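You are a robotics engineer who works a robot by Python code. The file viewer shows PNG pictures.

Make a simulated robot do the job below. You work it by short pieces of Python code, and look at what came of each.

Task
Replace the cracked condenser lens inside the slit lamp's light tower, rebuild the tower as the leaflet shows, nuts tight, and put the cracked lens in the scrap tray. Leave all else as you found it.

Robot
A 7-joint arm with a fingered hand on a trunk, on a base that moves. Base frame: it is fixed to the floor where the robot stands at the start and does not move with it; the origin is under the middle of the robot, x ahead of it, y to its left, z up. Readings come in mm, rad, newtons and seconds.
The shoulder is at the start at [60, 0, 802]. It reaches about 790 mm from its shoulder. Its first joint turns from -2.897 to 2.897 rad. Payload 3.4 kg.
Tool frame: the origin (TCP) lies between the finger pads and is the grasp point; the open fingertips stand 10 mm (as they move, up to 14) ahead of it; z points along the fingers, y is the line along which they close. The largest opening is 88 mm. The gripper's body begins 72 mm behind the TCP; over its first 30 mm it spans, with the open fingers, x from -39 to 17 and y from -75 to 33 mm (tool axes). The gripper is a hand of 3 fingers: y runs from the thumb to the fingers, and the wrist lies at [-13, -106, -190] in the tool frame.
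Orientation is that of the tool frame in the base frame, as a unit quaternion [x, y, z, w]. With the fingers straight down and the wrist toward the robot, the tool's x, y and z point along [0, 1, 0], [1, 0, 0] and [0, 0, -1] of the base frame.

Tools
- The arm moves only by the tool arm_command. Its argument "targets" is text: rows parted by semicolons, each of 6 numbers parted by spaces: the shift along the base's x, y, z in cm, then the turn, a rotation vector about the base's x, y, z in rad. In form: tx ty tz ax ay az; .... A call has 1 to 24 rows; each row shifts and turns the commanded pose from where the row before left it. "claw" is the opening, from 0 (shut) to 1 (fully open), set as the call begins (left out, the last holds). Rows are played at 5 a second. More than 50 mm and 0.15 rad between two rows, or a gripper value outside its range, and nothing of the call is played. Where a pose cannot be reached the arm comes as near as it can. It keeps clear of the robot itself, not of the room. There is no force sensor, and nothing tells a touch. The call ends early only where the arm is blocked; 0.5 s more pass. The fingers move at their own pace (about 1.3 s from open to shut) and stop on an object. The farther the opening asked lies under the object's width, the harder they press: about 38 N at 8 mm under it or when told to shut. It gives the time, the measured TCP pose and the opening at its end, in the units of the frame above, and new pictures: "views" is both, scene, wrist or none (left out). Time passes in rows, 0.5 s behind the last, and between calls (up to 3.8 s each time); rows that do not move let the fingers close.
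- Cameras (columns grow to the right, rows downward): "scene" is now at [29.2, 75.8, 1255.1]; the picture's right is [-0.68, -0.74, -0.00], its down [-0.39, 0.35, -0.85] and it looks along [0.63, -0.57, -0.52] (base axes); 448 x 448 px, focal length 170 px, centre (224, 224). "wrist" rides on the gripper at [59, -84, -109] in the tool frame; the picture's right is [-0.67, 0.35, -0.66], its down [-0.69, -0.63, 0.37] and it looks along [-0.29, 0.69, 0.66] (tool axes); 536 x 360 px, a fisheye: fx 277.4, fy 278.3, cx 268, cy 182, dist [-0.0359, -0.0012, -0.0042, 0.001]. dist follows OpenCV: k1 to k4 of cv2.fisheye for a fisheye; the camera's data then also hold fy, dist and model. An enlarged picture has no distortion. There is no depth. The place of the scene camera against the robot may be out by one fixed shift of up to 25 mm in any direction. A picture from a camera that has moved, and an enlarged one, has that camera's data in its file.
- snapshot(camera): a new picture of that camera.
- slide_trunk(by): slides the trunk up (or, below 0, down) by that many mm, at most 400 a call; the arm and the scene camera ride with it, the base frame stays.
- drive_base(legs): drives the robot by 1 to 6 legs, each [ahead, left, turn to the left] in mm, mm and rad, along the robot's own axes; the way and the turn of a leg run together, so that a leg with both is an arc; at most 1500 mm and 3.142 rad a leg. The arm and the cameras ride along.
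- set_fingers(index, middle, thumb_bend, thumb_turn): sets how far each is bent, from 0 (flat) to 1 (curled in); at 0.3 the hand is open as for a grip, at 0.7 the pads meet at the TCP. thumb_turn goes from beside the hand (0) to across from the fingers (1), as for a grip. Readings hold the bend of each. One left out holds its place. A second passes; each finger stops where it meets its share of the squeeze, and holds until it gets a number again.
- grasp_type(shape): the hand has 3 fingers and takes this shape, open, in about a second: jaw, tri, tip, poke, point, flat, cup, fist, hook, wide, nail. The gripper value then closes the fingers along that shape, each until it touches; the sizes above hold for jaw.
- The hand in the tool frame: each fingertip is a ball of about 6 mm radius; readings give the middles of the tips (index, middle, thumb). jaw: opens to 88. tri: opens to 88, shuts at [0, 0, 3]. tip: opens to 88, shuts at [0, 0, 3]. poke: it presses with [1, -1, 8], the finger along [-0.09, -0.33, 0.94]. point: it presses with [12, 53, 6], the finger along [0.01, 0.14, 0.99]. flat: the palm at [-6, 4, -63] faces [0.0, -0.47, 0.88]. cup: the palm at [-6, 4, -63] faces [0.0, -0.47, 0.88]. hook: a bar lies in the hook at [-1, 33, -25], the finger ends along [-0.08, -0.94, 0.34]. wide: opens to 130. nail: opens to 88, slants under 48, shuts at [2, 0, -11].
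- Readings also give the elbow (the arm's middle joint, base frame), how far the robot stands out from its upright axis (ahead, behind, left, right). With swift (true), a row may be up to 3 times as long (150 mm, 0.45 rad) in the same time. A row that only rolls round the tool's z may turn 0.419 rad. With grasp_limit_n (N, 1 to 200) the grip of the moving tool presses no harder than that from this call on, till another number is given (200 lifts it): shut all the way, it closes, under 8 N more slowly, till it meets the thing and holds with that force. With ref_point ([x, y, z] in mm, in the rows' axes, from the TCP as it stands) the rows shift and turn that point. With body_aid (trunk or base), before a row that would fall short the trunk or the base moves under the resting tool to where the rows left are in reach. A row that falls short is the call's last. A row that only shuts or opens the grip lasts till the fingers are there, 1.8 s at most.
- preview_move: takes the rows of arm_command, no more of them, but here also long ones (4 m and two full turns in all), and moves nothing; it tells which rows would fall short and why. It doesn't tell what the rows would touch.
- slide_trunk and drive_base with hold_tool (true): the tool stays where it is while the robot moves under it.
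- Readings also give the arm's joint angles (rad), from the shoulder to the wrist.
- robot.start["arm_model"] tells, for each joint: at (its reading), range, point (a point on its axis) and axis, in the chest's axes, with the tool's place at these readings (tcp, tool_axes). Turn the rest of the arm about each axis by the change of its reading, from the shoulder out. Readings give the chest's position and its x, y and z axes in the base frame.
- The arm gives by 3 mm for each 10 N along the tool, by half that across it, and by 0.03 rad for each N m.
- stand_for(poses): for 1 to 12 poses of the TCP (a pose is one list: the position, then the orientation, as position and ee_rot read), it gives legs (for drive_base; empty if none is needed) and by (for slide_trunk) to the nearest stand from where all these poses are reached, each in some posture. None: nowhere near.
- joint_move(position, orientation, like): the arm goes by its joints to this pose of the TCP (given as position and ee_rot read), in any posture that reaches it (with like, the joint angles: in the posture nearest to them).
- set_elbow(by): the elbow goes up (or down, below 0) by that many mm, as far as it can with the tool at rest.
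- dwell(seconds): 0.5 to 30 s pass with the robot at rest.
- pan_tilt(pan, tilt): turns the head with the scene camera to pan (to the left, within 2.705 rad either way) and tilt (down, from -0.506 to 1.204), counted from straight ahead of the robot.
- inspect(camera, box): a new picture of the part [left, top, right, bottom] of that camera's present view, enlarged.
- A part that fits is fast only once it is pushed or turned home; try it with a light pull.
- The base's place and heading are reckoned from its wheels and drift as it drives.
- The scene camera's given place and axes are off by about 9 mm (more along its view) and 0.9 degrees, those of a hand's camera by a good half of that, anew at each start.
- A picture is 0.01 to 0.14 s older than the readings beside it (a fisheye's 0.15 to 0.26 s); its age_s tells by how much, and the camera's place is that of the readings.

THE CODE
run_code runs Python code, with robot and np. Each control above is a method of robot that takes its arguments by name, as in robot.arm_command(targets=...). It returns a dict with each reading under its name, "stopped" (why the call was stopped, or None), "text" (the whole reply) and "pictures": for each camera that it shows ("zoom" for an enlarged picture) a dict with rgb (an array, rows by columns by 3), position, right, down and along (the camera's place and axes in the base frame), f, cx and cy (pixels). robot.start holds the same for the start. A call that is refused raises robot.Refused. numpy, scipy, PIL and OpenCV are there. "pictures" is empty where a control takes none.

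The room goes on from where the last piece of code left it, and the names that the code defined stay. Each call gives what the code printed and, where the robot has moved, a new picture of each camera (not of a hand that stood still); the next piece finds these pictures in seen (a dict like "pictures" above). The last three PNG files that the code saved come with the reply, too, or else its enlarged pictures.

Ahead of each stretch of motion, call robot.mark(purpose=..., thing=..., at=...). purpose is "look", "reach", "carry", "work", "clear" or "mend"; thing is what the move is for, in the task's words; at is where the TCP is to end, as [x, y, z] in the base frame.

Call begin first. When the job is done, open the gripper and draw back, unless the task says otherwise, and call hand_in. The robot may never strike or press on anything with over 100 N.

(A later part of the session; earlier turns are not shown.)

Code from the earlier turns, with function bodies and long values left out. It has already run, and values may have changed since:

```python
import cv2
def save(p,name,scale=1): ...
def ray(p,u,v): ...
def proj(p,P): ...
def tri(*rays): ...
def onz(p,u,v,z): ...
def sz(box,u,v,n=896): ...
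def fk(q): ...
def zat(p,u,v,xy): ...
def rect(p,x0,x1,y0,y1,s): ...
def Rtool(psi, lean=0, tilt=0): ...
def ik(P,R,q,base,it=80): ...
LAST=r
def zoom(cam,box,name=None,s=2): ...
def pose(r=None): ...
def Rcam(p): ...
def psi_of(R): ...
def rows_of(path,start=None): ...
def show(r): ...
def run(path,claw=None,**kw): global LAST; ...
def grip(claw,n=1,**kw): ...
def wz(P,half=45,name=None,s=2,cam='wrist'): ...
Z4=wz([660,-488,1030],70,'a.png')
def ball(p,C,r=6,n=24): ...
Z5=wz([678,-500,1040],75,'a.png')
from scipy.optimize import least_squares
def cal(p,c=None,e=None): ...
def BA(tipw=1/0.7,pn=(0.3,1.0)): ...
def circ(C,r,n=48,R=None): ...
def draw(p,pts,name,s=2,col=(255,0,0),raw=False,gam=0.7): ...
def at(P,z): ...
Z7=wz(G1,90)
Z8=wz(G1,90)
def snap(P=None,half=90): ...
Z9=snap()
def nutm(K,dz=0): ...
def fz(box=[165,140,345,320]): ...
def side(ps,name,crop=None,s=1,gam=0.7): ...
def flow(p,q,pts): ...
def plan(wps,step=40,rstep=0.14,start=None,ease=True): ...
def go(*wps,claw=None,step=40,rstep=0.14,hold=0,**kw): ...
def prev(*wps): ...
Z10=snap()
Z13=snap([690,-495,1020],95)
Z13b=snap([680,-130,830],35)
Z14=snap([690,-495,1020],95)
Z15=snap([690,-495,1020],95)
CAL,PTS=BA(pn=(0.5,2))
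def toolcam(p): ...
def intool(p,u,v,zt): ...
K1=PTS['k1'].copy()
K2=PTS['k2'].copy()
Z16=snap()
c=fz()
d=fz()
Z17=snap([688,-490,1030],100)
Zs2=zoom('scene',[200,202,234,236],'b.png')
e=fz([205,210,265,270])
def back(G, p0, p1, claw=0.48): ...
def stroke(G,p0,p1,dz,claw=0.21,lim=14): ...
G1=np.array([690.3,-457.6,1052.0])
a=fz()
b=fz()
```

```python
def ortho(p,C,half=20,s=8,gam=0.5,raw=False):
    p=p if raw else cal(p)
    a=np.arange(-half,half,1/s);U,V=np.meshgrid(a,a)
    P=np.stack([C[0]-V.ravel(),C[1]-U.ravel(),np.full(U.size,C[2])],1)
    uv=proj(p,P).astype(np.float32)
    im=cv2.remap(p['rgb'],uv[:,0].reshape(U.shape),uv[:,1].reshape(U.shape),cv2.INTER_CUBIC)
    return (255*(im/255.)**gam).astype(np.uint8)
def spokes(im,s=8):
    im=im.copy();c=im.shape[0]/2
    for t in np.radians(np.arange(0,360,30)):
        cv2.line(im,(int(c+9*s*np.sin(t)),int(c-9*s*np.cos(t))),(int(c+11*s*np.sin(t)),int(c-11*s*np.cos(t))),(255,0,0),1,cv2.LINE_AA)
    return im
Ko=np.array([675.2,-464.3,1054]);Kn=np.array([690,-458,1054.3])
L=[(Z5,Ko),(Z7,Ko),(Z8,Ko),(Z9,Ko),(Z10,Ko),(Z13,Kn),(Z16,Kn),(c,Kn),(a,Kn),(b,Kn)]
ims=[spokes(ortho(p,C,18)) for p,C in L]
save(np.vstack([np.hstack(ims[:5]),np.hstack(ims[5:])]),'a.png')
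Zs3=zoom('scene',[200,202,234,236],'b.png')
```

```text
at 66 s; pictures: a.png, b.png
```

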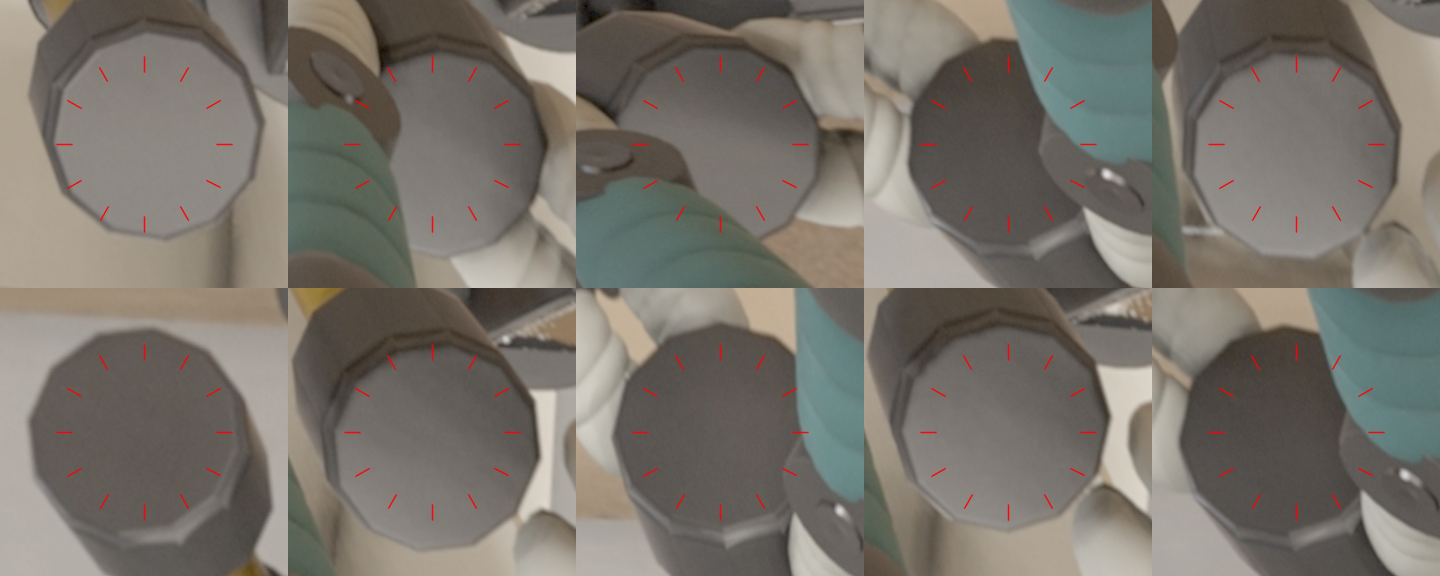

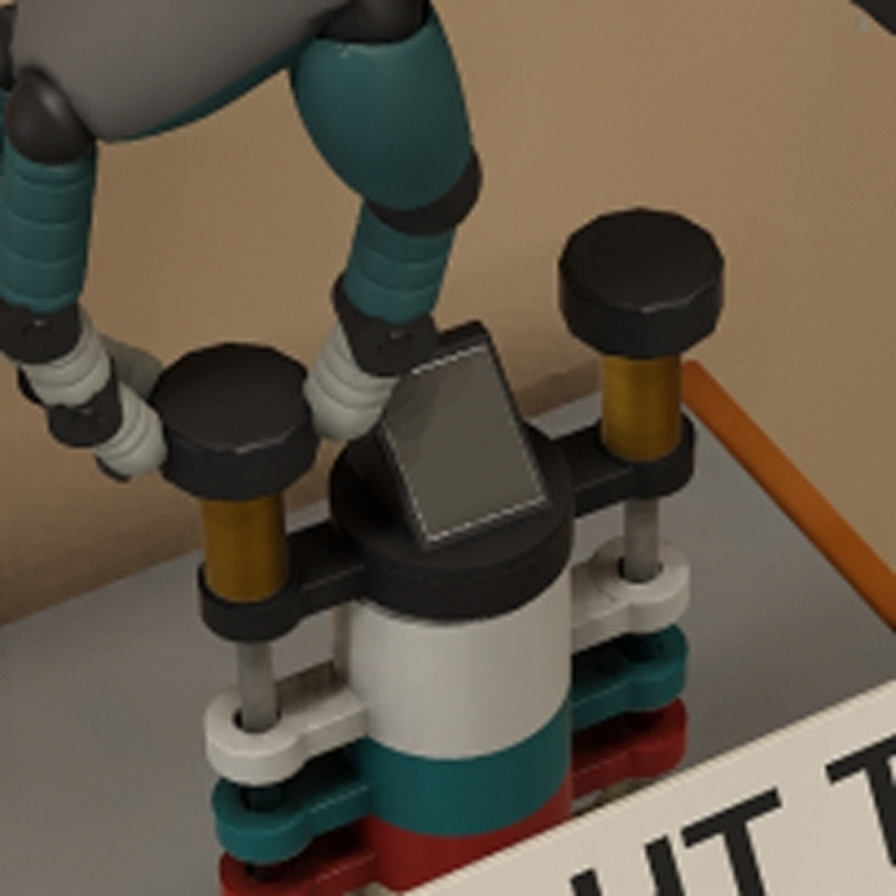

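```python
def shift(p,q,box,sc=2):
    # sub-pixel shift of a patch (box in the doubled picture) from p to q
    g=lambda x:cv2.GaussianBlur(cv2.cvtColor(x['rgb'],cv2.COLOR_RGB2GRAY).astype(np.float32)**0.6,(0,0),0.8)
    x0,y0,x1,y1=[int(v/sc) for v in box];T=g(p)[y0:y1,x0:x1]
    M=cv2.matchTemplate(g(q),T,cv2.TM_CCOEFF_NORMED);w=60
    sub=np.full_like(M,-1);sub[max(0,y0-w):y0+w,max(0,x0-w):x0+w]=M[max(0,y0-w):y0+w,max(0,x0-w):x0+w]
    y,x=np.unravel_index(sub.argmax(),M.shape)
    f=lambda a,b,c:0.5*(a-c)/(a-2*b+c)
    return (np.array([x+f(M[y,x-1],M[y,x],M[y,x+1])-x0,y+f(M[y-1,x],M[y,x],M[y+1,x])-y0])*sc).round(2),round(float(M[y,x]),2)
print(shift(Zs2,Zs3,(196,470,296,530)),shift(Zs2,Zs3,(196,690,300,790)))
G1=np.array([690.6,-457.3,1052.0])
back(G1,65,-125)
stroke(G1,-125,70,3,claw=0.2)
Zs4=zoom('scene',[200,202,234,236],'a.png')
print(shift(Zs2,Zs4,(196,470,296,530)),shift(Zs2,Zs4,(196,690,300,790)))
```

```text
(array([ 0.1 , -1.43]), 0.99) (array([0.09, 0.74]), 0.99)
t 67.4 pos [ 691.  -456.8 1051.8] psi 64.9 err [ 0.4  0.5 -0.2] [ 0.    0.   -0.07] w 41.7 q [ 0.95  0.76  0.78  1.21  0.14  1.31 -1.55] elb [359.3, -462.6, 1274.2] chest z 1101.2  
t 70.5 pos [ 689.4 -456.3 1053.3] psi -125.3 err [-1.2  1.   1.3] [-0.11  0.03 -0.28] w 42.2 q [ 0.08  0.73  0.03  1.05 -0.58  1.7   2.11] elb [430.1, -333.9, 1274.1] chest z 1101.5  
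t 71.8 pos [ 689.4 -456.3 1053.1] psi -125.2 err [-1.2  1.   1.1] [-0.11  0.03 -0.17] w 23.9 q [ 0.08  0.73  0.03  1.05 -0.58  1.7   2.11] elb [430.1, -333.9, 1274.1] chest z 1101.5  
t 75.2 pos [ 690.4 -458.6 1054.2] psi -19.5 err [-0.2 -1.3  0.6] [-0.03 -0.16  0.1 ] w 22.3 q [ 0.59  0.19  0.33  1.85 -0.14  0.47  0.11] elb [307.5, -346.8, 1349.0] chest z 1100.6  
t 78.2 pos [ 690.4 -458.6 1053.7] psi 69.7 err [-0.2 -1.3 -1.3] [ 0.3  -0.29 -0.28] w 22.4 q [ 0.94  0.81  0.81  1.13  0.1   1.39 -1.59] elb [366.8, -467.3, 1264.6] chest z 1101.1  
[[5.0, 16.3, 2.1], [-9.7, 15.5, 1.9], [0.5, -18.6, 2.3]]
(array([-1.37, -3.14]), 0.98) (array([-0.67,  0.95]), 0.99)
at 78 s; pictures: scene, wrist, a.png
```

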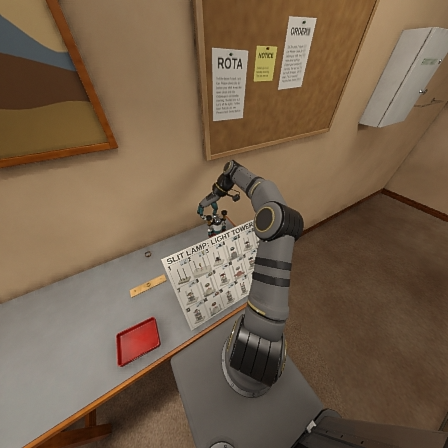

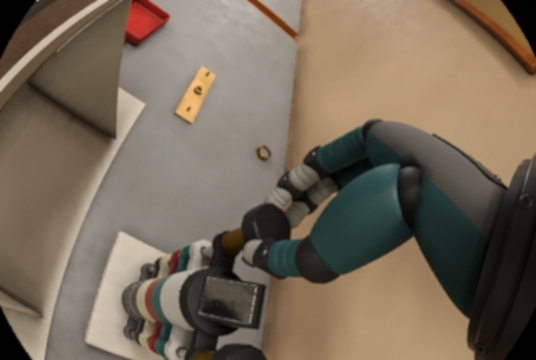

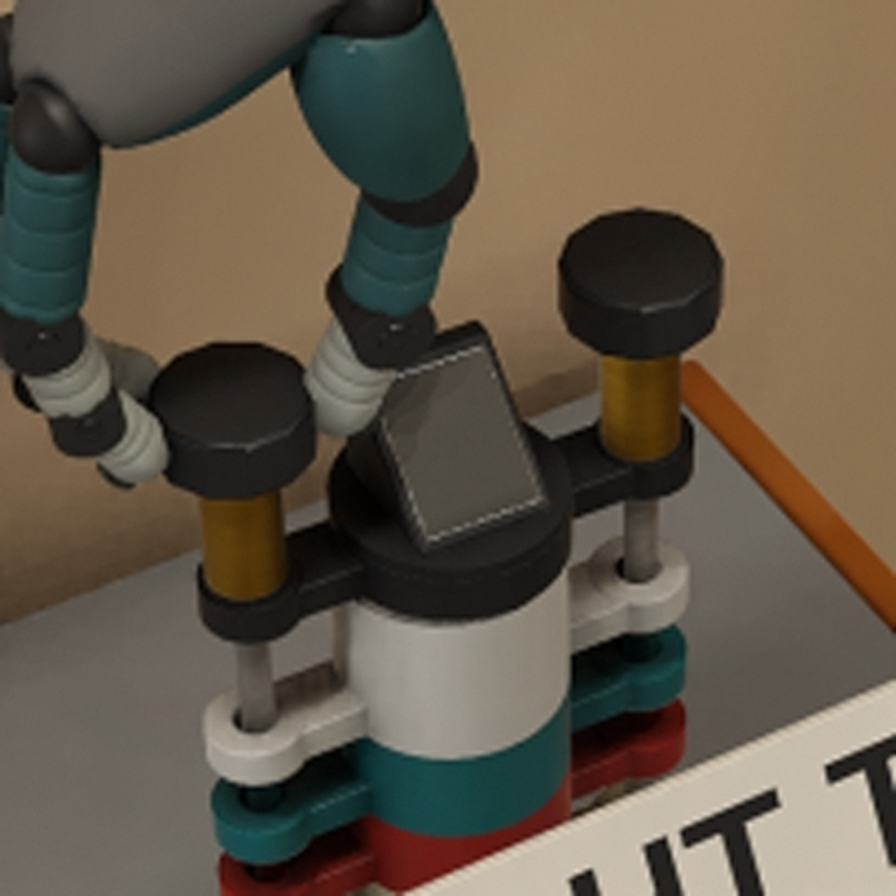

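```python
def rise1(ref,z): 
    k,c1=shift(ref,z,(196,470,296,530));w,c2=shift(ref,z,(196,690,300,790));return (w[1]-k[1])*0.22,w*0.17,min(c1,c2)
last=rise1(Zs2,Zs4)[0];nst=5
for i in range(2):
    G1=G1+[0,0,0.5]
    back(G1,70,-125)
    stroke(G1,-125,70,3.5,claw=0.2);nst+=1
    Zs5=zoom('scene',[200,202,234,236],'a.png')
    ri,w,cc=rise1(Zs2,Zs5);print('STROKE',nst,ri,w,cc)
    if ri-last>1.0 or ri-last<0.15 or np.abs(w).max()>1.5 or cc<0.9 or LAST['gripper_width']<19: break
    last=ri
```

```text
t 79.3 pos [ 690.9 -456.7 1051.3] psi 69.8 err [ 0.3  0.6 -1.2] [-0.02 -0.11 -0.17] w 39.7 q [ 0.93  0.81  0.8   1.13  0.1   1.38 -1.59] elb [370.0, -465.5, 1266.0] chest z 1101.4  
t 82.5 pos [ 690.9 -456.  1053.2] psi -125.2 err [0.3 1.3 0.7] [-0.11  0.03 -0.17] w 42.4 q [ 0.09  0.73  0.05  1.04 -0.59  1.71  2.12] elb [432.2, -334.8, 1276.1] chest z 1101.7  
t 83.5 pos [ 691.  -457.5 1052.2] psi -125.2 err [ 0.4 -0.2 -0.3] [-0.07  0.14 -0.17] w 27.1 q [ 0.09  0.73  0.05  1.05 -0.59  1.7   2.12] elb [432.2, -334.8, 1276.1] chest z 1101.6  
t 86.7 pos [ 689.5 -459.3 1053.6] psi -19.5 err [-1.1 -2.  -0.8] [-0.29  0.21  0.1 ] w 22.0 q [ 0.61  0.19  0.34  1.86 -0.16  0.47  0.12] elb [305.7, -347.5, 1354.4] chest z 1101.6  
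t 89.6 pos [ 690.4 -459.6 1054.7] psi 69.8 err [-0.2 -2.3 -1.3] [ 0.39 -0.42 -0.17] w 22.1 q [ 0.94  0.81  0.81  1.13  0.1   1.38 -1.59] elb [368.3, -469.7, 1264.8] chest z 1101.2  
[[4.8, 17.0, 2.6], [-9.0, 16.0, 2.6], [2.4, -17.0, 1.6]]
STROKE 6 1.639 [-0.3672  0.0476] 0.97
t 90.7 pos [ 690.4 -457.5 1053.7] psi 69.7 err [-0.2 -0.2  0.7] [ 0.34 -0.06 -0.28] w 40.3 q [ 0.93  0.81  0.81  1.13  0.1   1.38 -1.59] elb [370.6, -466.8, 1267.5] chest z 1101.3  
t 93.8 pos [ 690.  -456.6 1054.1] psi -125.3 err [-0.6  0.7  1.1] [ 0.03  0.11 -0.28] w 41.9 q [ 0.09  0.73  0.05  1.05 -0.59  1.7   2.12] elb [431.3, -336.0, 1274.9] chest z 1101.8  
t 95.2 pos [ 690. -457. 1054.] psi -125.1 err [-0.6  0.3  1. ] [-0.18  0.18 -0.06] w 23.6 q [ 0.09  0.73  0.05  1.05 -0.59  1.7   2.12] elb [431.3, -336.0, 1274.9] chest z 1101.9  
t 98.3 pos [ 689.5 -457.8 1055.3] psi -19.5 err [-1.1 -0.5  0.4] [ 0.13 -0.19  0.1 ] w 22.6 q [ 0.61  0.19  0.35  1.86 -0.15  0.46  0.12] elb [303.5, -350.4, 1353.6] chest z 1102.7  
t 101.1 pos [ 690.7 -459.  1056.5] psi 69.7 err [ 0.1 -1.7  0. ] [-0.15 -0.21 -0.28] w 21.4 q [ 0.94  0.81  0.82  1.13  0.09  1.38 -1.58] elb [370.0, -464.8, 1266.5] chest z 1102.2  
[[5.3, 17.2, 3.3], [-8.9, 16.3, 2.3], [1.0, -17.3, 1.7]]
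STROKE 7 1.9514000000000002 [-0.1292  0.4913] 0.98
at 101 s; pictures: scene, wrist, a.png
```

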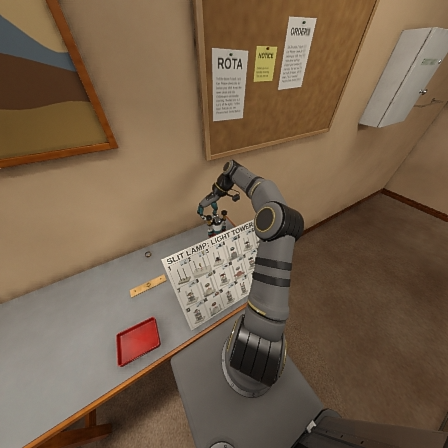

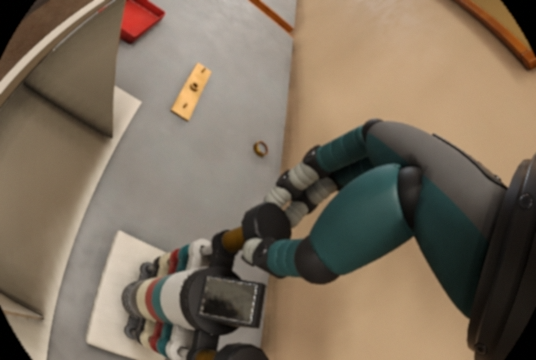

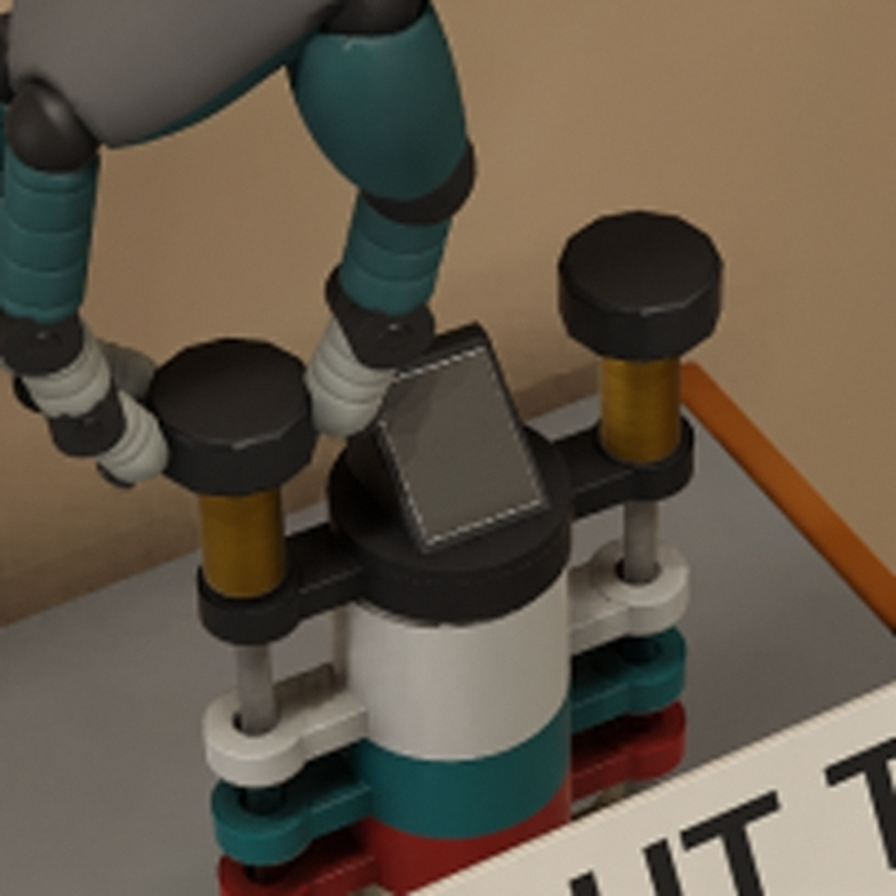

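```python
VERB=False
_show=show
def show(r):
    if VERB or r['stopped']: _show(r)
def stroke(G,p0,p1,dz,claw=0.21,lim=14):
    grip(claw,n=3,grasp_limit_n=lim)
    go((G+[0,0,dz/2],Rtool((p0+p1)/2)),(G+[0,0,dz],Rtool(p1)),rstep=0.148,hold=1)
    _show(LAST);print(LAST['fingertips'])
last=ri
for i in range(4):
    G1=G1+[0,0,0.5]
    back(G1,70,-125)
    stroke(G1,-125,70,3.5,claw=0.2);nst+=1
    Zs5=zoom('scene',[200,202,234,236],'a.png')
    ri,w,cc=rise1(Zs2,Zs5);print('STROKE',nst,ri,w,cc)
    if ri-last>1.0 or ri-last<0.15 or np.abs(w).max()>1.5 or cc<0.9 or LAST['gripper_width']<19: break
    last=ri
```

```text
t 113.5 pos [ 691.3 -458.8 1056.9] psi 69.6 err [ 0.7 -1.5 -0.1] [ 0.09 -0.13 -0.39] w 22.2 q [ 0.94  0.82  0.83  1.13  0.08  1.39 -1.57] elb [369.1, -466.4, 1265.0] chest z 1102.1  
[[5.0, 18.4, 4.1], [-9.4, 16.0, 2.2], [0.4, -17.6, 2.2]]
STROKE 8 3.5837999999999997 [-0.0187  0.3009] 0.91
at 114 s; pictures: scene, wrist, a.png
```

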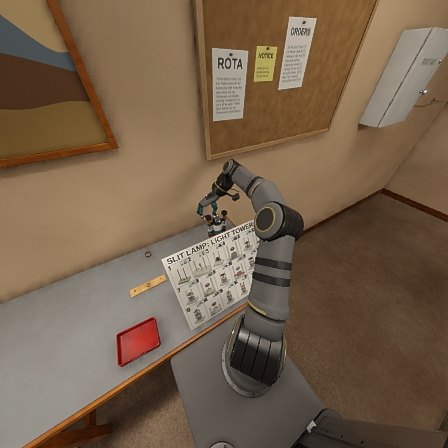

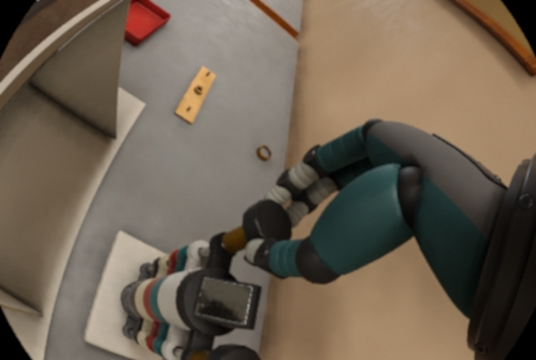

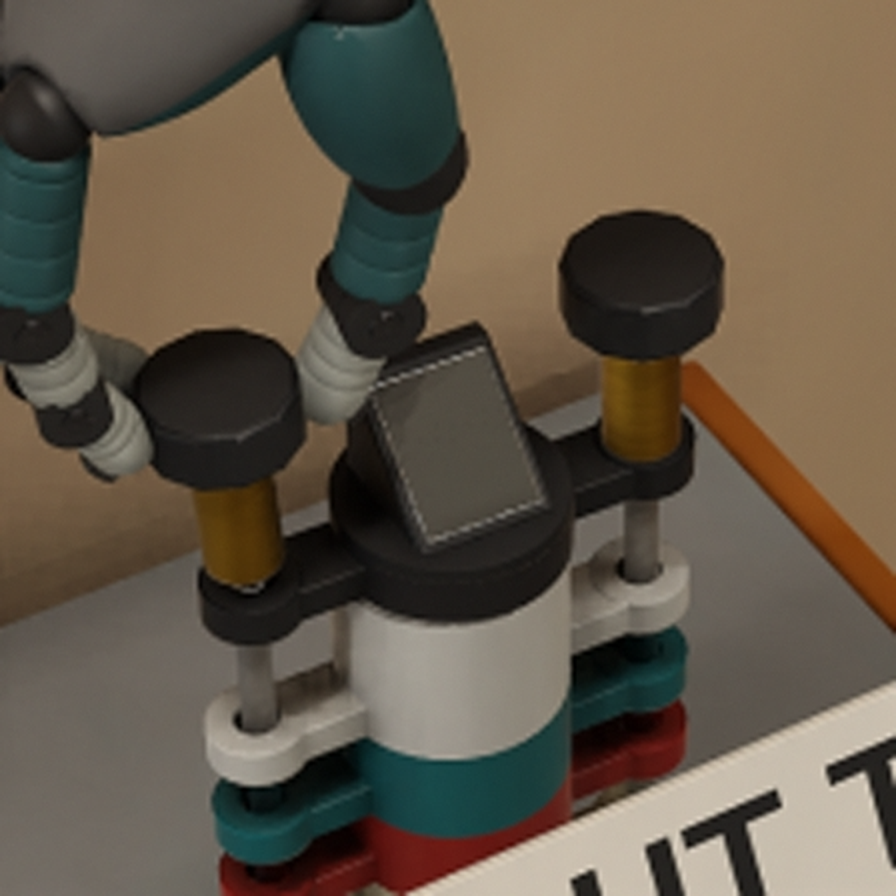

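```python
VERB=True
robot.mark(purpose='carry',thing='left nut',at=[680,-50,880])
go(([690.0,-457.8,1085],Rtool(70)),step=10,hold=1)
Z18=snap([690,-458,1060],60);draw(Z18,[],'a.png')
Zs6=zoom('scene',[195,195,229,229],'b.png')
Z18b=snap([680,-130,830],35);draw(Z18b,[],'c.png')
print(LAST['fingertips'])
```

```text
t 114.9 pos [ 690.1 -456.5 1086.5] psi 69.6 err [0.1 1.3 1.5] [ 0.09 -0.13 -0.39] w 22.2 q [ 0.93  0.79  0.84  1.06  0.09  1.45 -1.54] elb [368.4, -463.8, 1267.9] chest z 1102.1  
[[5.0, 18.4, 4.1], [-10.2, 16.0, 1.9], [-0.1, -16.3, 2.3]]
at 115 s; pictures: scene, wrist, a.png, b.png, c.png
```

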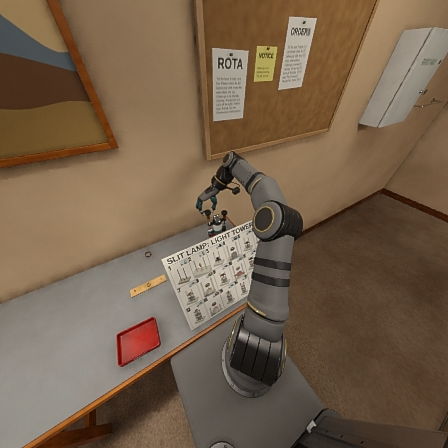

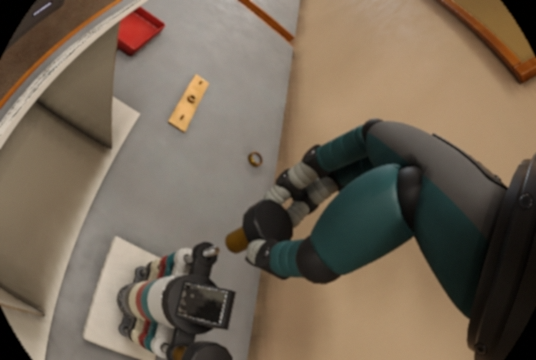

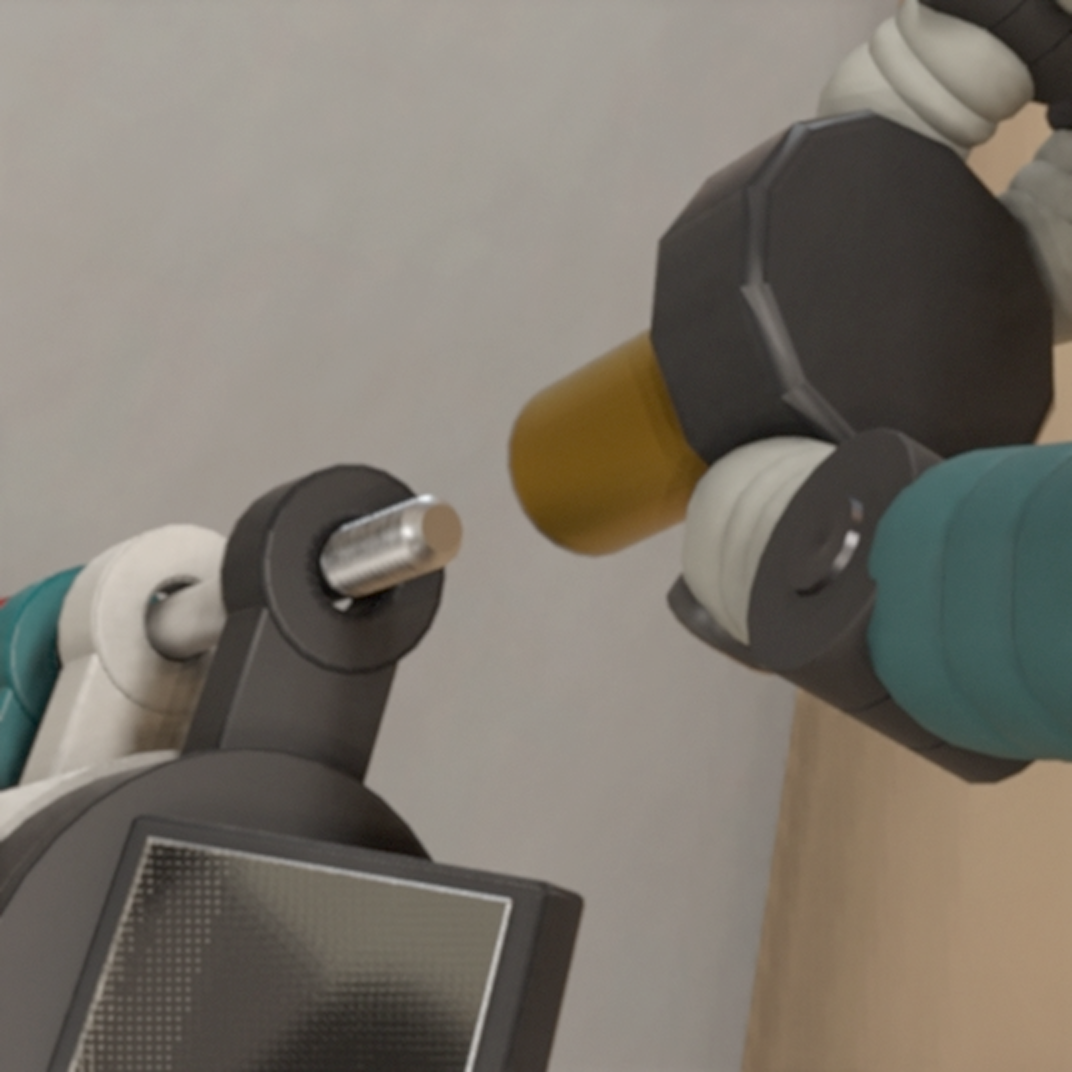

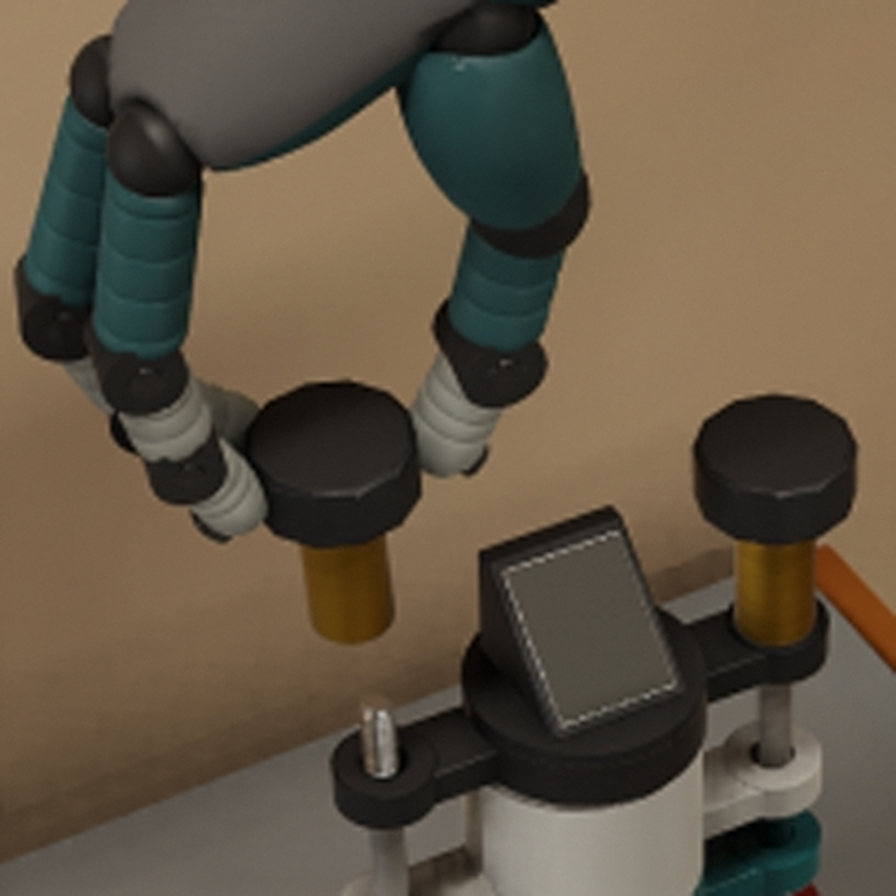

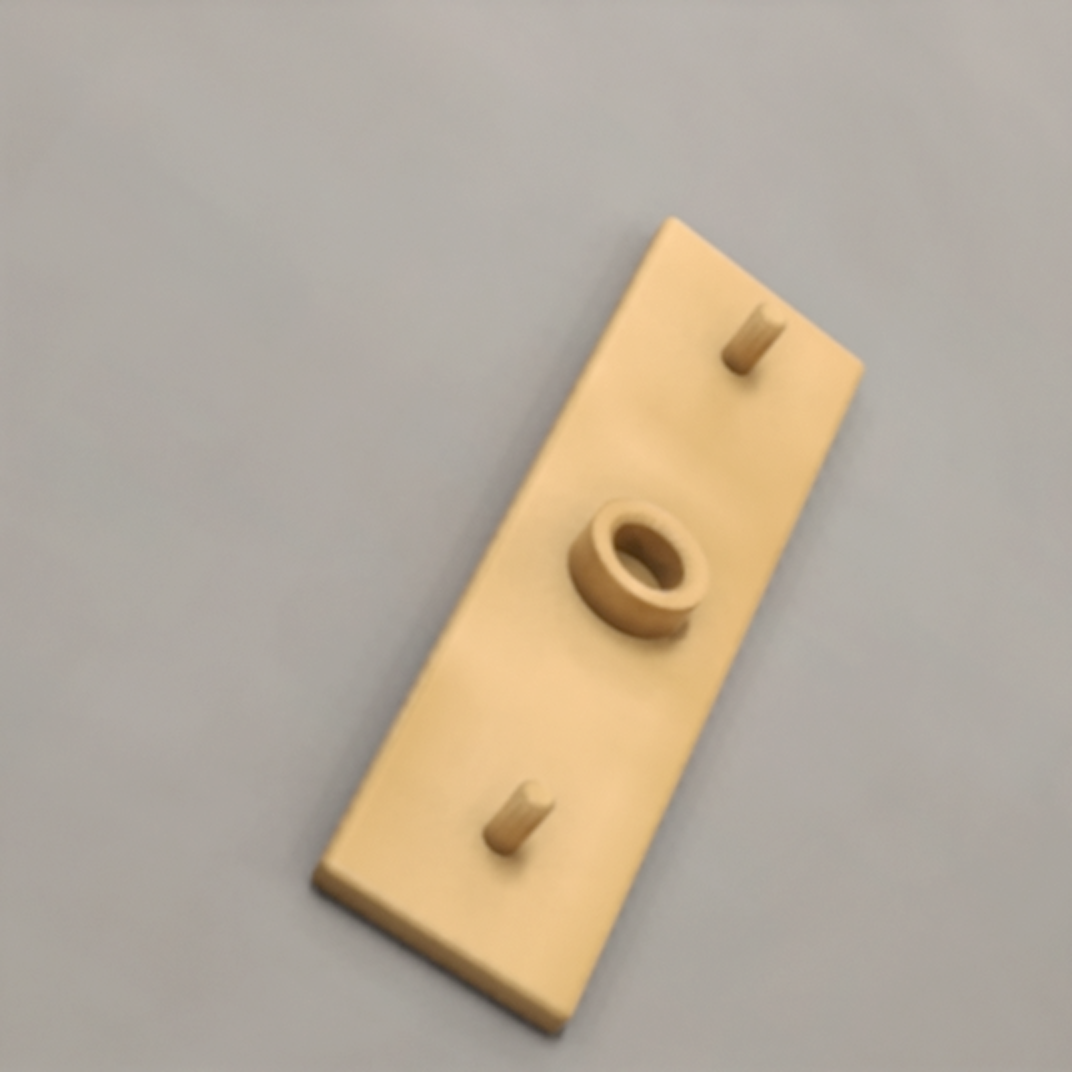

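```python
from scipy.ndimage import map_coordinates
def frame(ax):
    ax=np.array(ax,float);ax/=np.linalg.norm(ax);a=np.cross(ax,[1,0,0] if abs(ax[0])<.9 else [0,1,0]);a/=np.linalg.norm(a);return a,np.cross(ax,a),ax
def c_circle(cam,C,ax,r,part='all',n=36,span=80):
    a,b,ax=frame(ax);C=np.array(C,float);d=cam['position']-C;t0=np.arctan2(d@b,d@a)
    if part=='all': t=t0+np.linspace(0,2*np.pi,n,endpoint=False)
    elif part=='near': t=t0+np.radians(np.linspace(-span,span,n//2))
    elif part=='far': t=t0+np.pi+np.radians(np.linspace(-span,span,n//2))
    else: t=t0+np.radians(np.linspace(part[0],part[1],max(4,int(n*abs(part[1]-part[0])/360))))
    return C+r*(np.outer(np.cos(t),a)+np.outer(np.sin(t),b)),-np.outer(np.sin(t),a)+np.outer(np.cos(t),b)
def c_sides(cam,C0,C1,r,n=6,which=(1,-1)):
    C0=np.array(C0,float);C1=np.array(C1,float);a,b,ax=frame(C1-C0);d=cam['position']-C0
    t0=np.arctan2(d@b,d@a);dt=np.arccos(r/np.hypot(d@a,d@b));P=[]
    for s in which:
        o=r*(np.cos(t0+s*dt)*a+np.sin(t0+s*dt)*b);P+=[C0+o+(C1-C0)*f for f in np.linspace(0,1,n)]
    return np.array(P),np.tile(ax,(len(P),1))
def cat(L): return np.vstack([l[0] for l in L]),np.vstack([l[1] for l in L])
def efit(model,x0,cams,sig,wins=(7,4,3,2),masks=None,thr=1.2,verbose=True):
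    # model(x,cam,i)->(points,tangents); cams are calibrated pictures; sig: prior spread of each parameter
    x0=np.array(x0,float);x=x0.copy();sig=np.array(sig,float)
    ims=[cv2.GaussianBlur((255*(c['rgb']/255.)**0.6).astype(np.float32),(0,0),0.9) for c in cams]
    for w in wins:
        T=[]
        for i,c in enumerate(cams):
            P,Tn=model(x,c,i);uv=proj(c,P);t=proj(c,P+0.05*Tn)-uv;t/=np.linalg.norm(t,axis=1)[:,None];nr=np.stack([-t[:,1],t[:,0]],1)
            s=np.arange(-w-1,w+1.01,0.25);G=0
            for k in (-1.5,0,1.5):
                q=uv[:,None]+s[None,:,None]*nr[:,None]+k*t[:,None]
                G=G+np.stack([map_coordinates(ims[i][...,ch],[q[...,1]-.5,q[...,0]-.5],order=1,mode='nearest') for ch in range(3)],-1)/3
            g=np.linalg.norm(G[:,4:]-G[:,:-4],axis=-1);ss=s[2:-2]
            j=(g*np.exp(-0.5*(ss/(1.2*w))**2)).argmax(1);ok=(g[np.arange(len(j)),j]>thr)&(j>0)&(j<len(ss)-1)
            H,W=c['rgb'].shape[:2];ok&=(uv[:,0]>3)&(uv[:,0]<W-3)&(uv[:,1]>3)&(uv[:,1]<H-3)
            if masks and masks[i]:
                for poly in masks[i]: ok&=np.array([cv2.pointPolygonTest(np.float32(poly)/2,(float(u),float(v)),False)<0 for u,v in uv])
            T.append((uv+ss[j][:,None]*nr,nr,ok))
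        def res(x):
            r=[(x-x0)/sig]
            for i,c in enumerate(cams):
                e,nr,ok=T[i];d=((proj(c,model(x,c,i)[0])-e)*nr).sum(1)[ok]/0.8
                r.append(np.sign(d)*np.sqrt(2*np.log1p(d*d/2)))
            return np.concatenate(r)
        s_=least_squares(res,x,x_scale=np.minimum(sig,1));x=s_.x
    sd=np.sqrt(np.diag(np.linalg.inv(s_.jac.T@s_.jac)))
    if verbose: print('fit',x.round(2),'sd',sd.round(2),'rms',round(float(np.sqrt(np.mean(s_.fun[len(x):]**2))),2),'n',len(s_.fun)-len(x))
    return x
def over(model,x,cams,name,s=2,crop=None):
    out=[]
    for i,c in enumerate(cams):
        im=cv2.resize((255*(c['rgb']/255.)**0.6).astype(np.uint8),None,fx=s,fy=s,interpolation=cv2.INTER_CUBIC).copy()
        for u,v in proj(c,model(x,c,i)[0]):
            if abs(u)<5000 and abs(v)<5000: cv2.circle(im,(int(round((u*s-.5)*16)),int(round((v*s-.5)*16))),20,(255,0,0) ,-1,cv2.LINE_AA,4)
        out.append(im)
    H=max(o.shape[0] for o in out);save(np.hstack([np.pad(o,((0,H-o.shape[0]),(0,0),(0,0))) for o in out]),name)
UP=np.array([0,0,1.])
def nutcurves(c,top,ax,L=37.5,rs=6.5,rk=12.8,hk=11):
    ax=np.array(ax,float)/np.linalg.norm(ax);top=np.array(top,float)
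    return [c_circle(c,top-0.8*ax,ax,rk,'far'),c_circle(c,top-(hk-.5)*ax,ax,rk,'near'),c_sides(c,top-2*ax,top-(hk-2)*ax,rk,3),c_circle(c,top-L*ax,ax,rs,'near'),c_sides(c,top-(L-1)*ax,top-(L-11)*ax,rs,6)]
# tower: x,y,yaw,half spacing, body radius, z of the 4 seams, nut-2 top z, nut length, sleeve radius, knob height
def tower(x,c,i):
    C=np.array([x[0],x[1],0]);e=np.array([-np.sin(np.radians(x[2])),np.cos(np.radians(x[2])),0])
    L=[c_circle(c,C+UP*z,UP,x[4],(-40,40),n=90) for z in x[5:9]]
    L+=nutcurves(c,C-e*x[3]+UP*x[9],UP,x[10],x[11],hk=x[12])
    L+=nutcurves(c,C+e*x[3]+UP*(x[9]+x[13]),UP,x[10],x[11],hk=x[12])
    return cat(L)
cams=[cal(Z13),cal(Z15)]
xt=efit(tower,[686.6,-496.2,-5.4,38.2,20.5,1006,975,956,939,1053.3,37.5,6.5,11,0.9],cams,[3]*14)
over(tower,xt,cams,'a.png',1.5)
```

```text
fit [ 6.86380e+02 -4.95830e+02 -5.43000e+00  3.82500e+01  2.00900e+01
  1.00412e+03  9.70510e+02  9.50330e+02  9.32190e+02  1.05611e+03
  4.05600e+01  7.44000e+00  1.38900e+01  1.10000e-01] sd [0.03 0.03 0.05 0.03 0.15 0.33 0.4  0.43 0.47 0.07 0.14 0.04 0.11 0.09] rms 0.87 n 425
at 115 s; pictures: a.png
```

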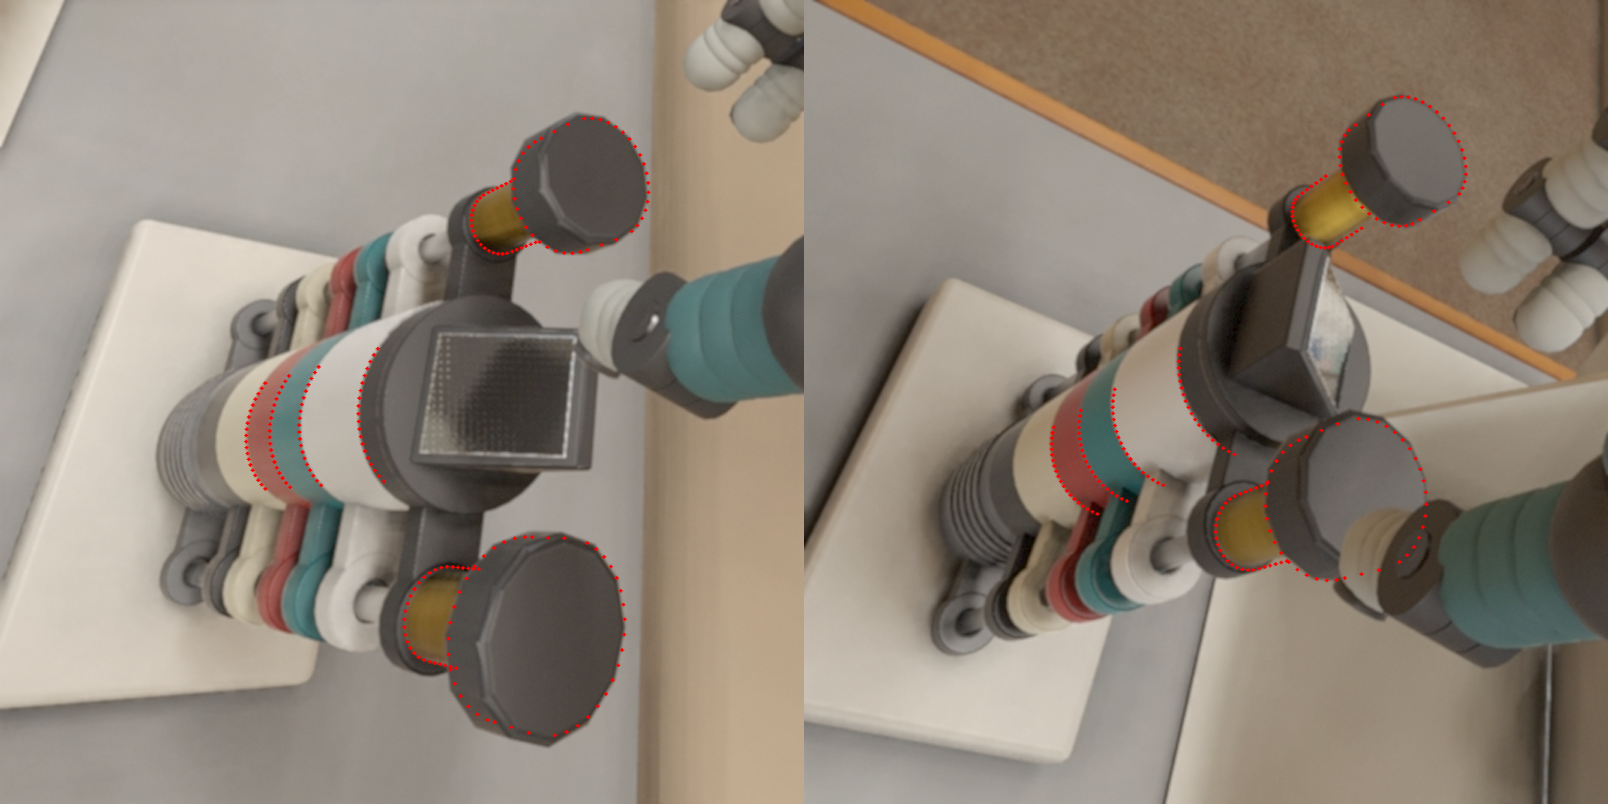

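```python
np.set_printoptions(suppress=True,linewidth=200)
def tower(x,c,i):
    C=np.array([x[0],x[1],0]);e=np.array([-np.sin(np.radians(x[2])),np.cos(np.radians(x[2])),0])
    L=[c_circle(c,C+UP*z,UP,x[4],(-60,60),n=90) for z in x[5:9]]
    L+=[c_sides(c,C+UP*945,C+UP*998,x[4],12,which=(1,) if i==0 else (-1,))]
    L+=nutcurves(c,C-e*x[3]+UP*x[9],UP,x[10],x[11],x[14],x[12])
    L+=nutcurves(c,C+e*x[3]+UP*(x[9]+x[13]),UP,x[10],x[11],x[14],x[12])
    return cat(L)
xt=efit(tower,[686.6,-496.2,-5.4,38.2,21,1007,974,954,936,1053.3,37.5,7.3,11,0.9,13.6],cams,[3]*15)
over(tower,xt,cams,'a.png',1.5)
def nutfree(x,c,i): return cat(nutcurves(c,x[:3],[x[3]/100,x[4]/100,1],xt[10],xt[11],xt[14],xt[12]))
c18=cal(Z18)
thumbmask=[(680,440),(880,410),(1072,430),(1072,800),(660,700)]
xn=efit(nutfree,[690,-456,1086,0,8],[c18],[3,3,3,10,10],wins=(16,10,5,3,2),masks=[[thumbmask]])
over(nutfree,xn,[c18],'b.png')
print('rod top',zat(c18,440/2,531/2,np.array([690,-457.8])),'ear top',zat(c18,355/2,570/2,np.array([690,-457.8])))
# pegs
for nm,p1,p2,p3 in (('L',(712,329),(771,316),None),('R',(570,822),(537,795),None)):
    print(nm,tri(ray(cal(Z13b),p1[0]/2,p1[1]/2),ray(cal(Z18b),p2[0]/2,p2[1]/2)),[onz(cal(Z13b),p1[0]/2,p1[1]/2,z) for z in (835,840,845)])
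print('base ear',PTS['e1'],'corner',tri(ray(cal(Z14),607/2,911/2),ray(cal(Z4),893/2,643/2)))
```

```text
fit [ 686.53 -495.8    -5.34   38.6    20.92 1005.84  972.43  952.66  934.66 1054.57   39.12    7.28   10.98   -0.06   13.81] sd [0.02 0.02 0.05 0.03 0.06 0.17 0.2  0.22 0.24 0.1  0.15 0.04 0.16 0.1  0.04] rms 0.82 n 522
fit [ 688.92 -456.21 1091.13    7.21   15.42] sd [0.24 0.24 0.36 0.31 0.44] rms 0.75 n 23
rod top (np.float64(1031.9), 0.6) ear top (np.float64(1017.9), 1.1)
L (array([690.3, -46.5, 817.4]), [1.1, 1.1]) [array([685. , -70.2, 835. ]), array([683.6, -76.4, 840. ]), array([682.3, -82.7, 845. ])]
R (array([ 682.8, -167.6,  821.3]), [1.0, 1.0]) [array([ 678.9, -181.6,  835. ]), array([ 677.6, -186.3,  840. ]), array([ 676.4, -191. ,  845. ])]
base ear [ 690.4530508  -457.5429564   847.44820822] corner (array([ 588.5, -630.1,  833.6]), [0.6, 0.6])
at 115 s; pictures: a.png, b.png
```

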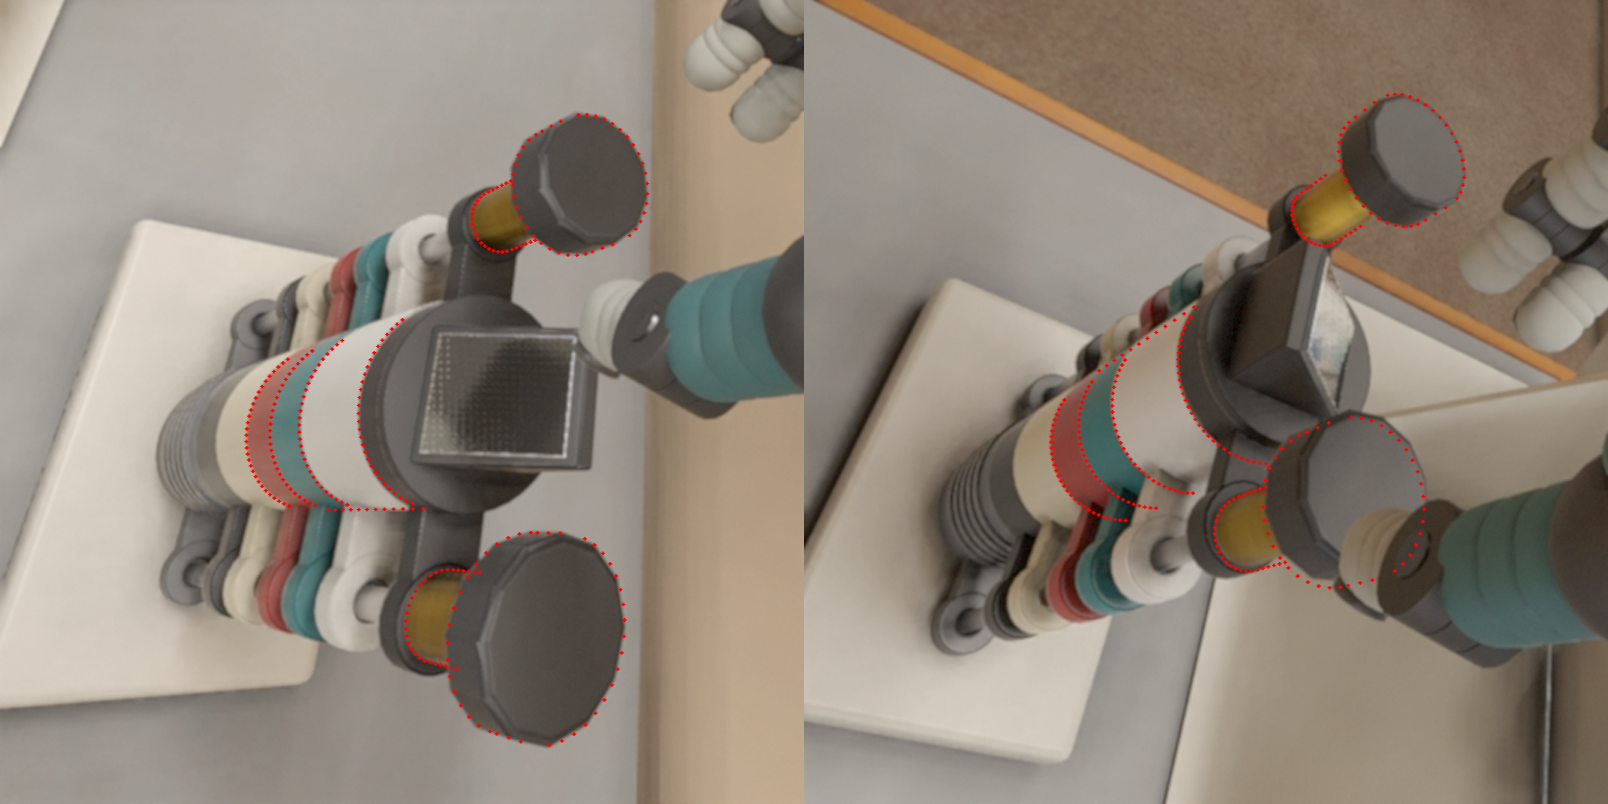

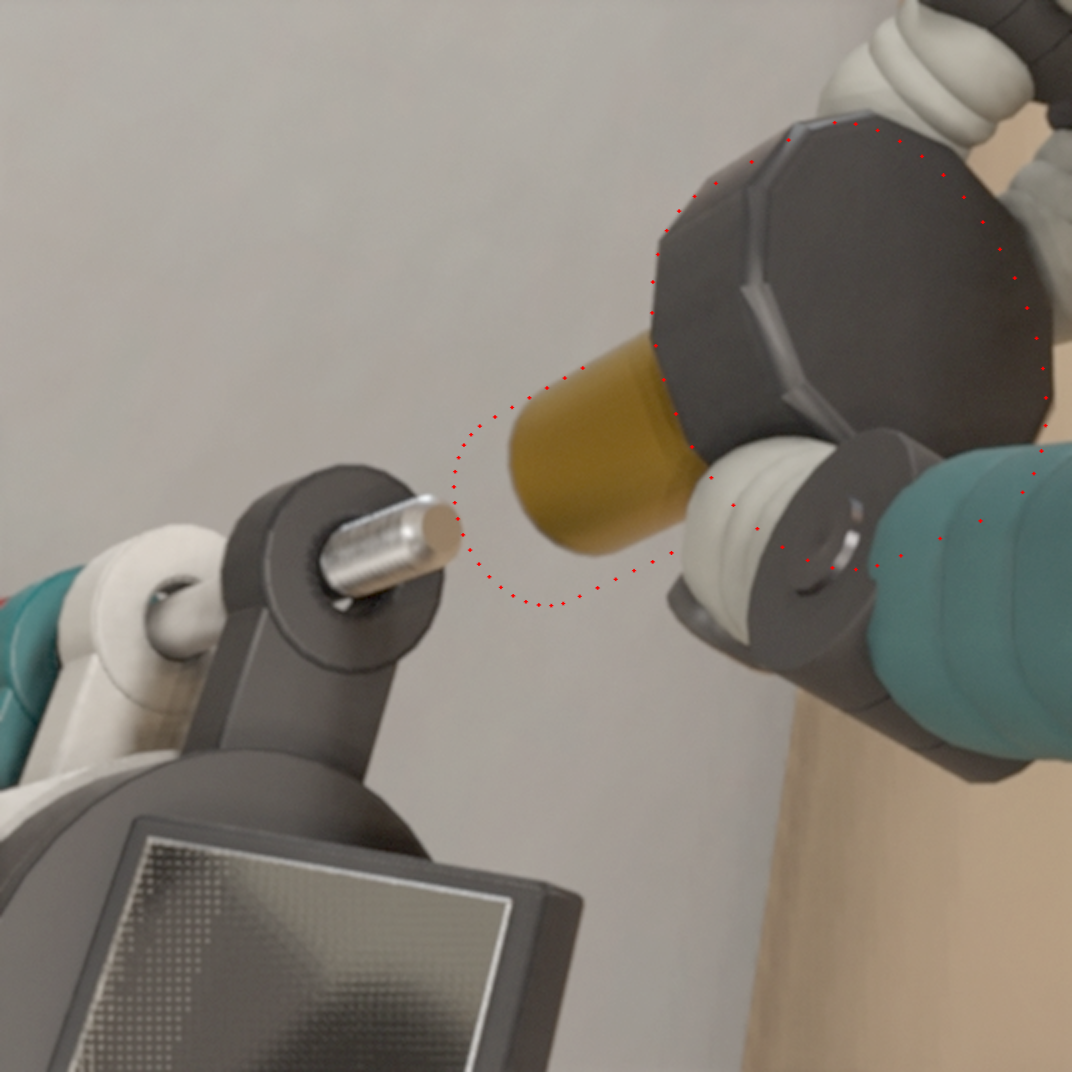

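```python
TC=np.array([686.5,-495.8,0]);TY=-5.35;HS=38.3
def rods(C=None,yaw=None):
    C=TC if C is None else C;yaw=TY if yaw is None else yaw
    e=np.array([-np.sin(np.radians(yaw)),np.cos(np.radians(yaw)),0]);return C+HS*e,C-HS*e
RL,RR=rods()
NUT=dict(L=38.5,rs=7.2,rk=13.7,hk=11)
def scal(p,obs):
    # shift the scene picture's centre so that known points match
    q=dict(p);d=np.array([np.array(uv)/2-proj(p,P)[0] for P,uv in obs]);print('scene shift',(d*2).round(1));q['cx']=p['cx']+d[:,0].mean();q['cy']=p['cy']+d[:,1].mean();return q
s6=scal(Zs6,[(at(RR,1054.3),(776,449)),(at(RL,1031),(379,708)),(at(RL,1016.5),(381,768))])
top=tri(ray(c18,903/2,308/2),ray(s6,333/2,438/2));bot=tri(ray(c18,575/2,473/2),ray(s6,352/2,616/2));print(top,bot,top[0]-bot[0])
def nutfree(x,c,i): return cat(nutcurves(c,x[:3],[x[3]/100,x[4]/100,1],**NUT))
d=top[0]-bot[0]
xn=efit(nutfree,np.r_[top[0],100*d[:2]/d[2]],[c18,s6],[3,3,3,10,10],wins=(8,5,3,2),masks=[[thumbmask],None])
over(nutfree,xn,[c18,s6],'b.png',1.5)
xn1=efit(nutfree,xn,[c18],[3,3,3,10,10],wins=(4,3,2),masks=[[thumbmask],None])
```

```text
scene shift [[-27.4 -77.8]
 [-15.2 -71.5]
 [-18.1 -75.1]]
(array([ 690.6, -454.6, 1088.4]), [0.5, 0.5]) (array([ 692.3, -456.5, 1049. ]), [0.6, 0.6]) [-1.7  1.9 39.4]
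fit [ 690.49 -453.83 1088.99   -3.86    6.93] sd [0.07 0.06 0.06 0.24 0.24] rms 0.98 n 126
fit [ 689.47 -454.65 1089.91   -4.85    6.39] sd [0.15 0.16 0.19 0.22 0.31] rms 0.88 n 52
at 115 s; pictures: b.png
```

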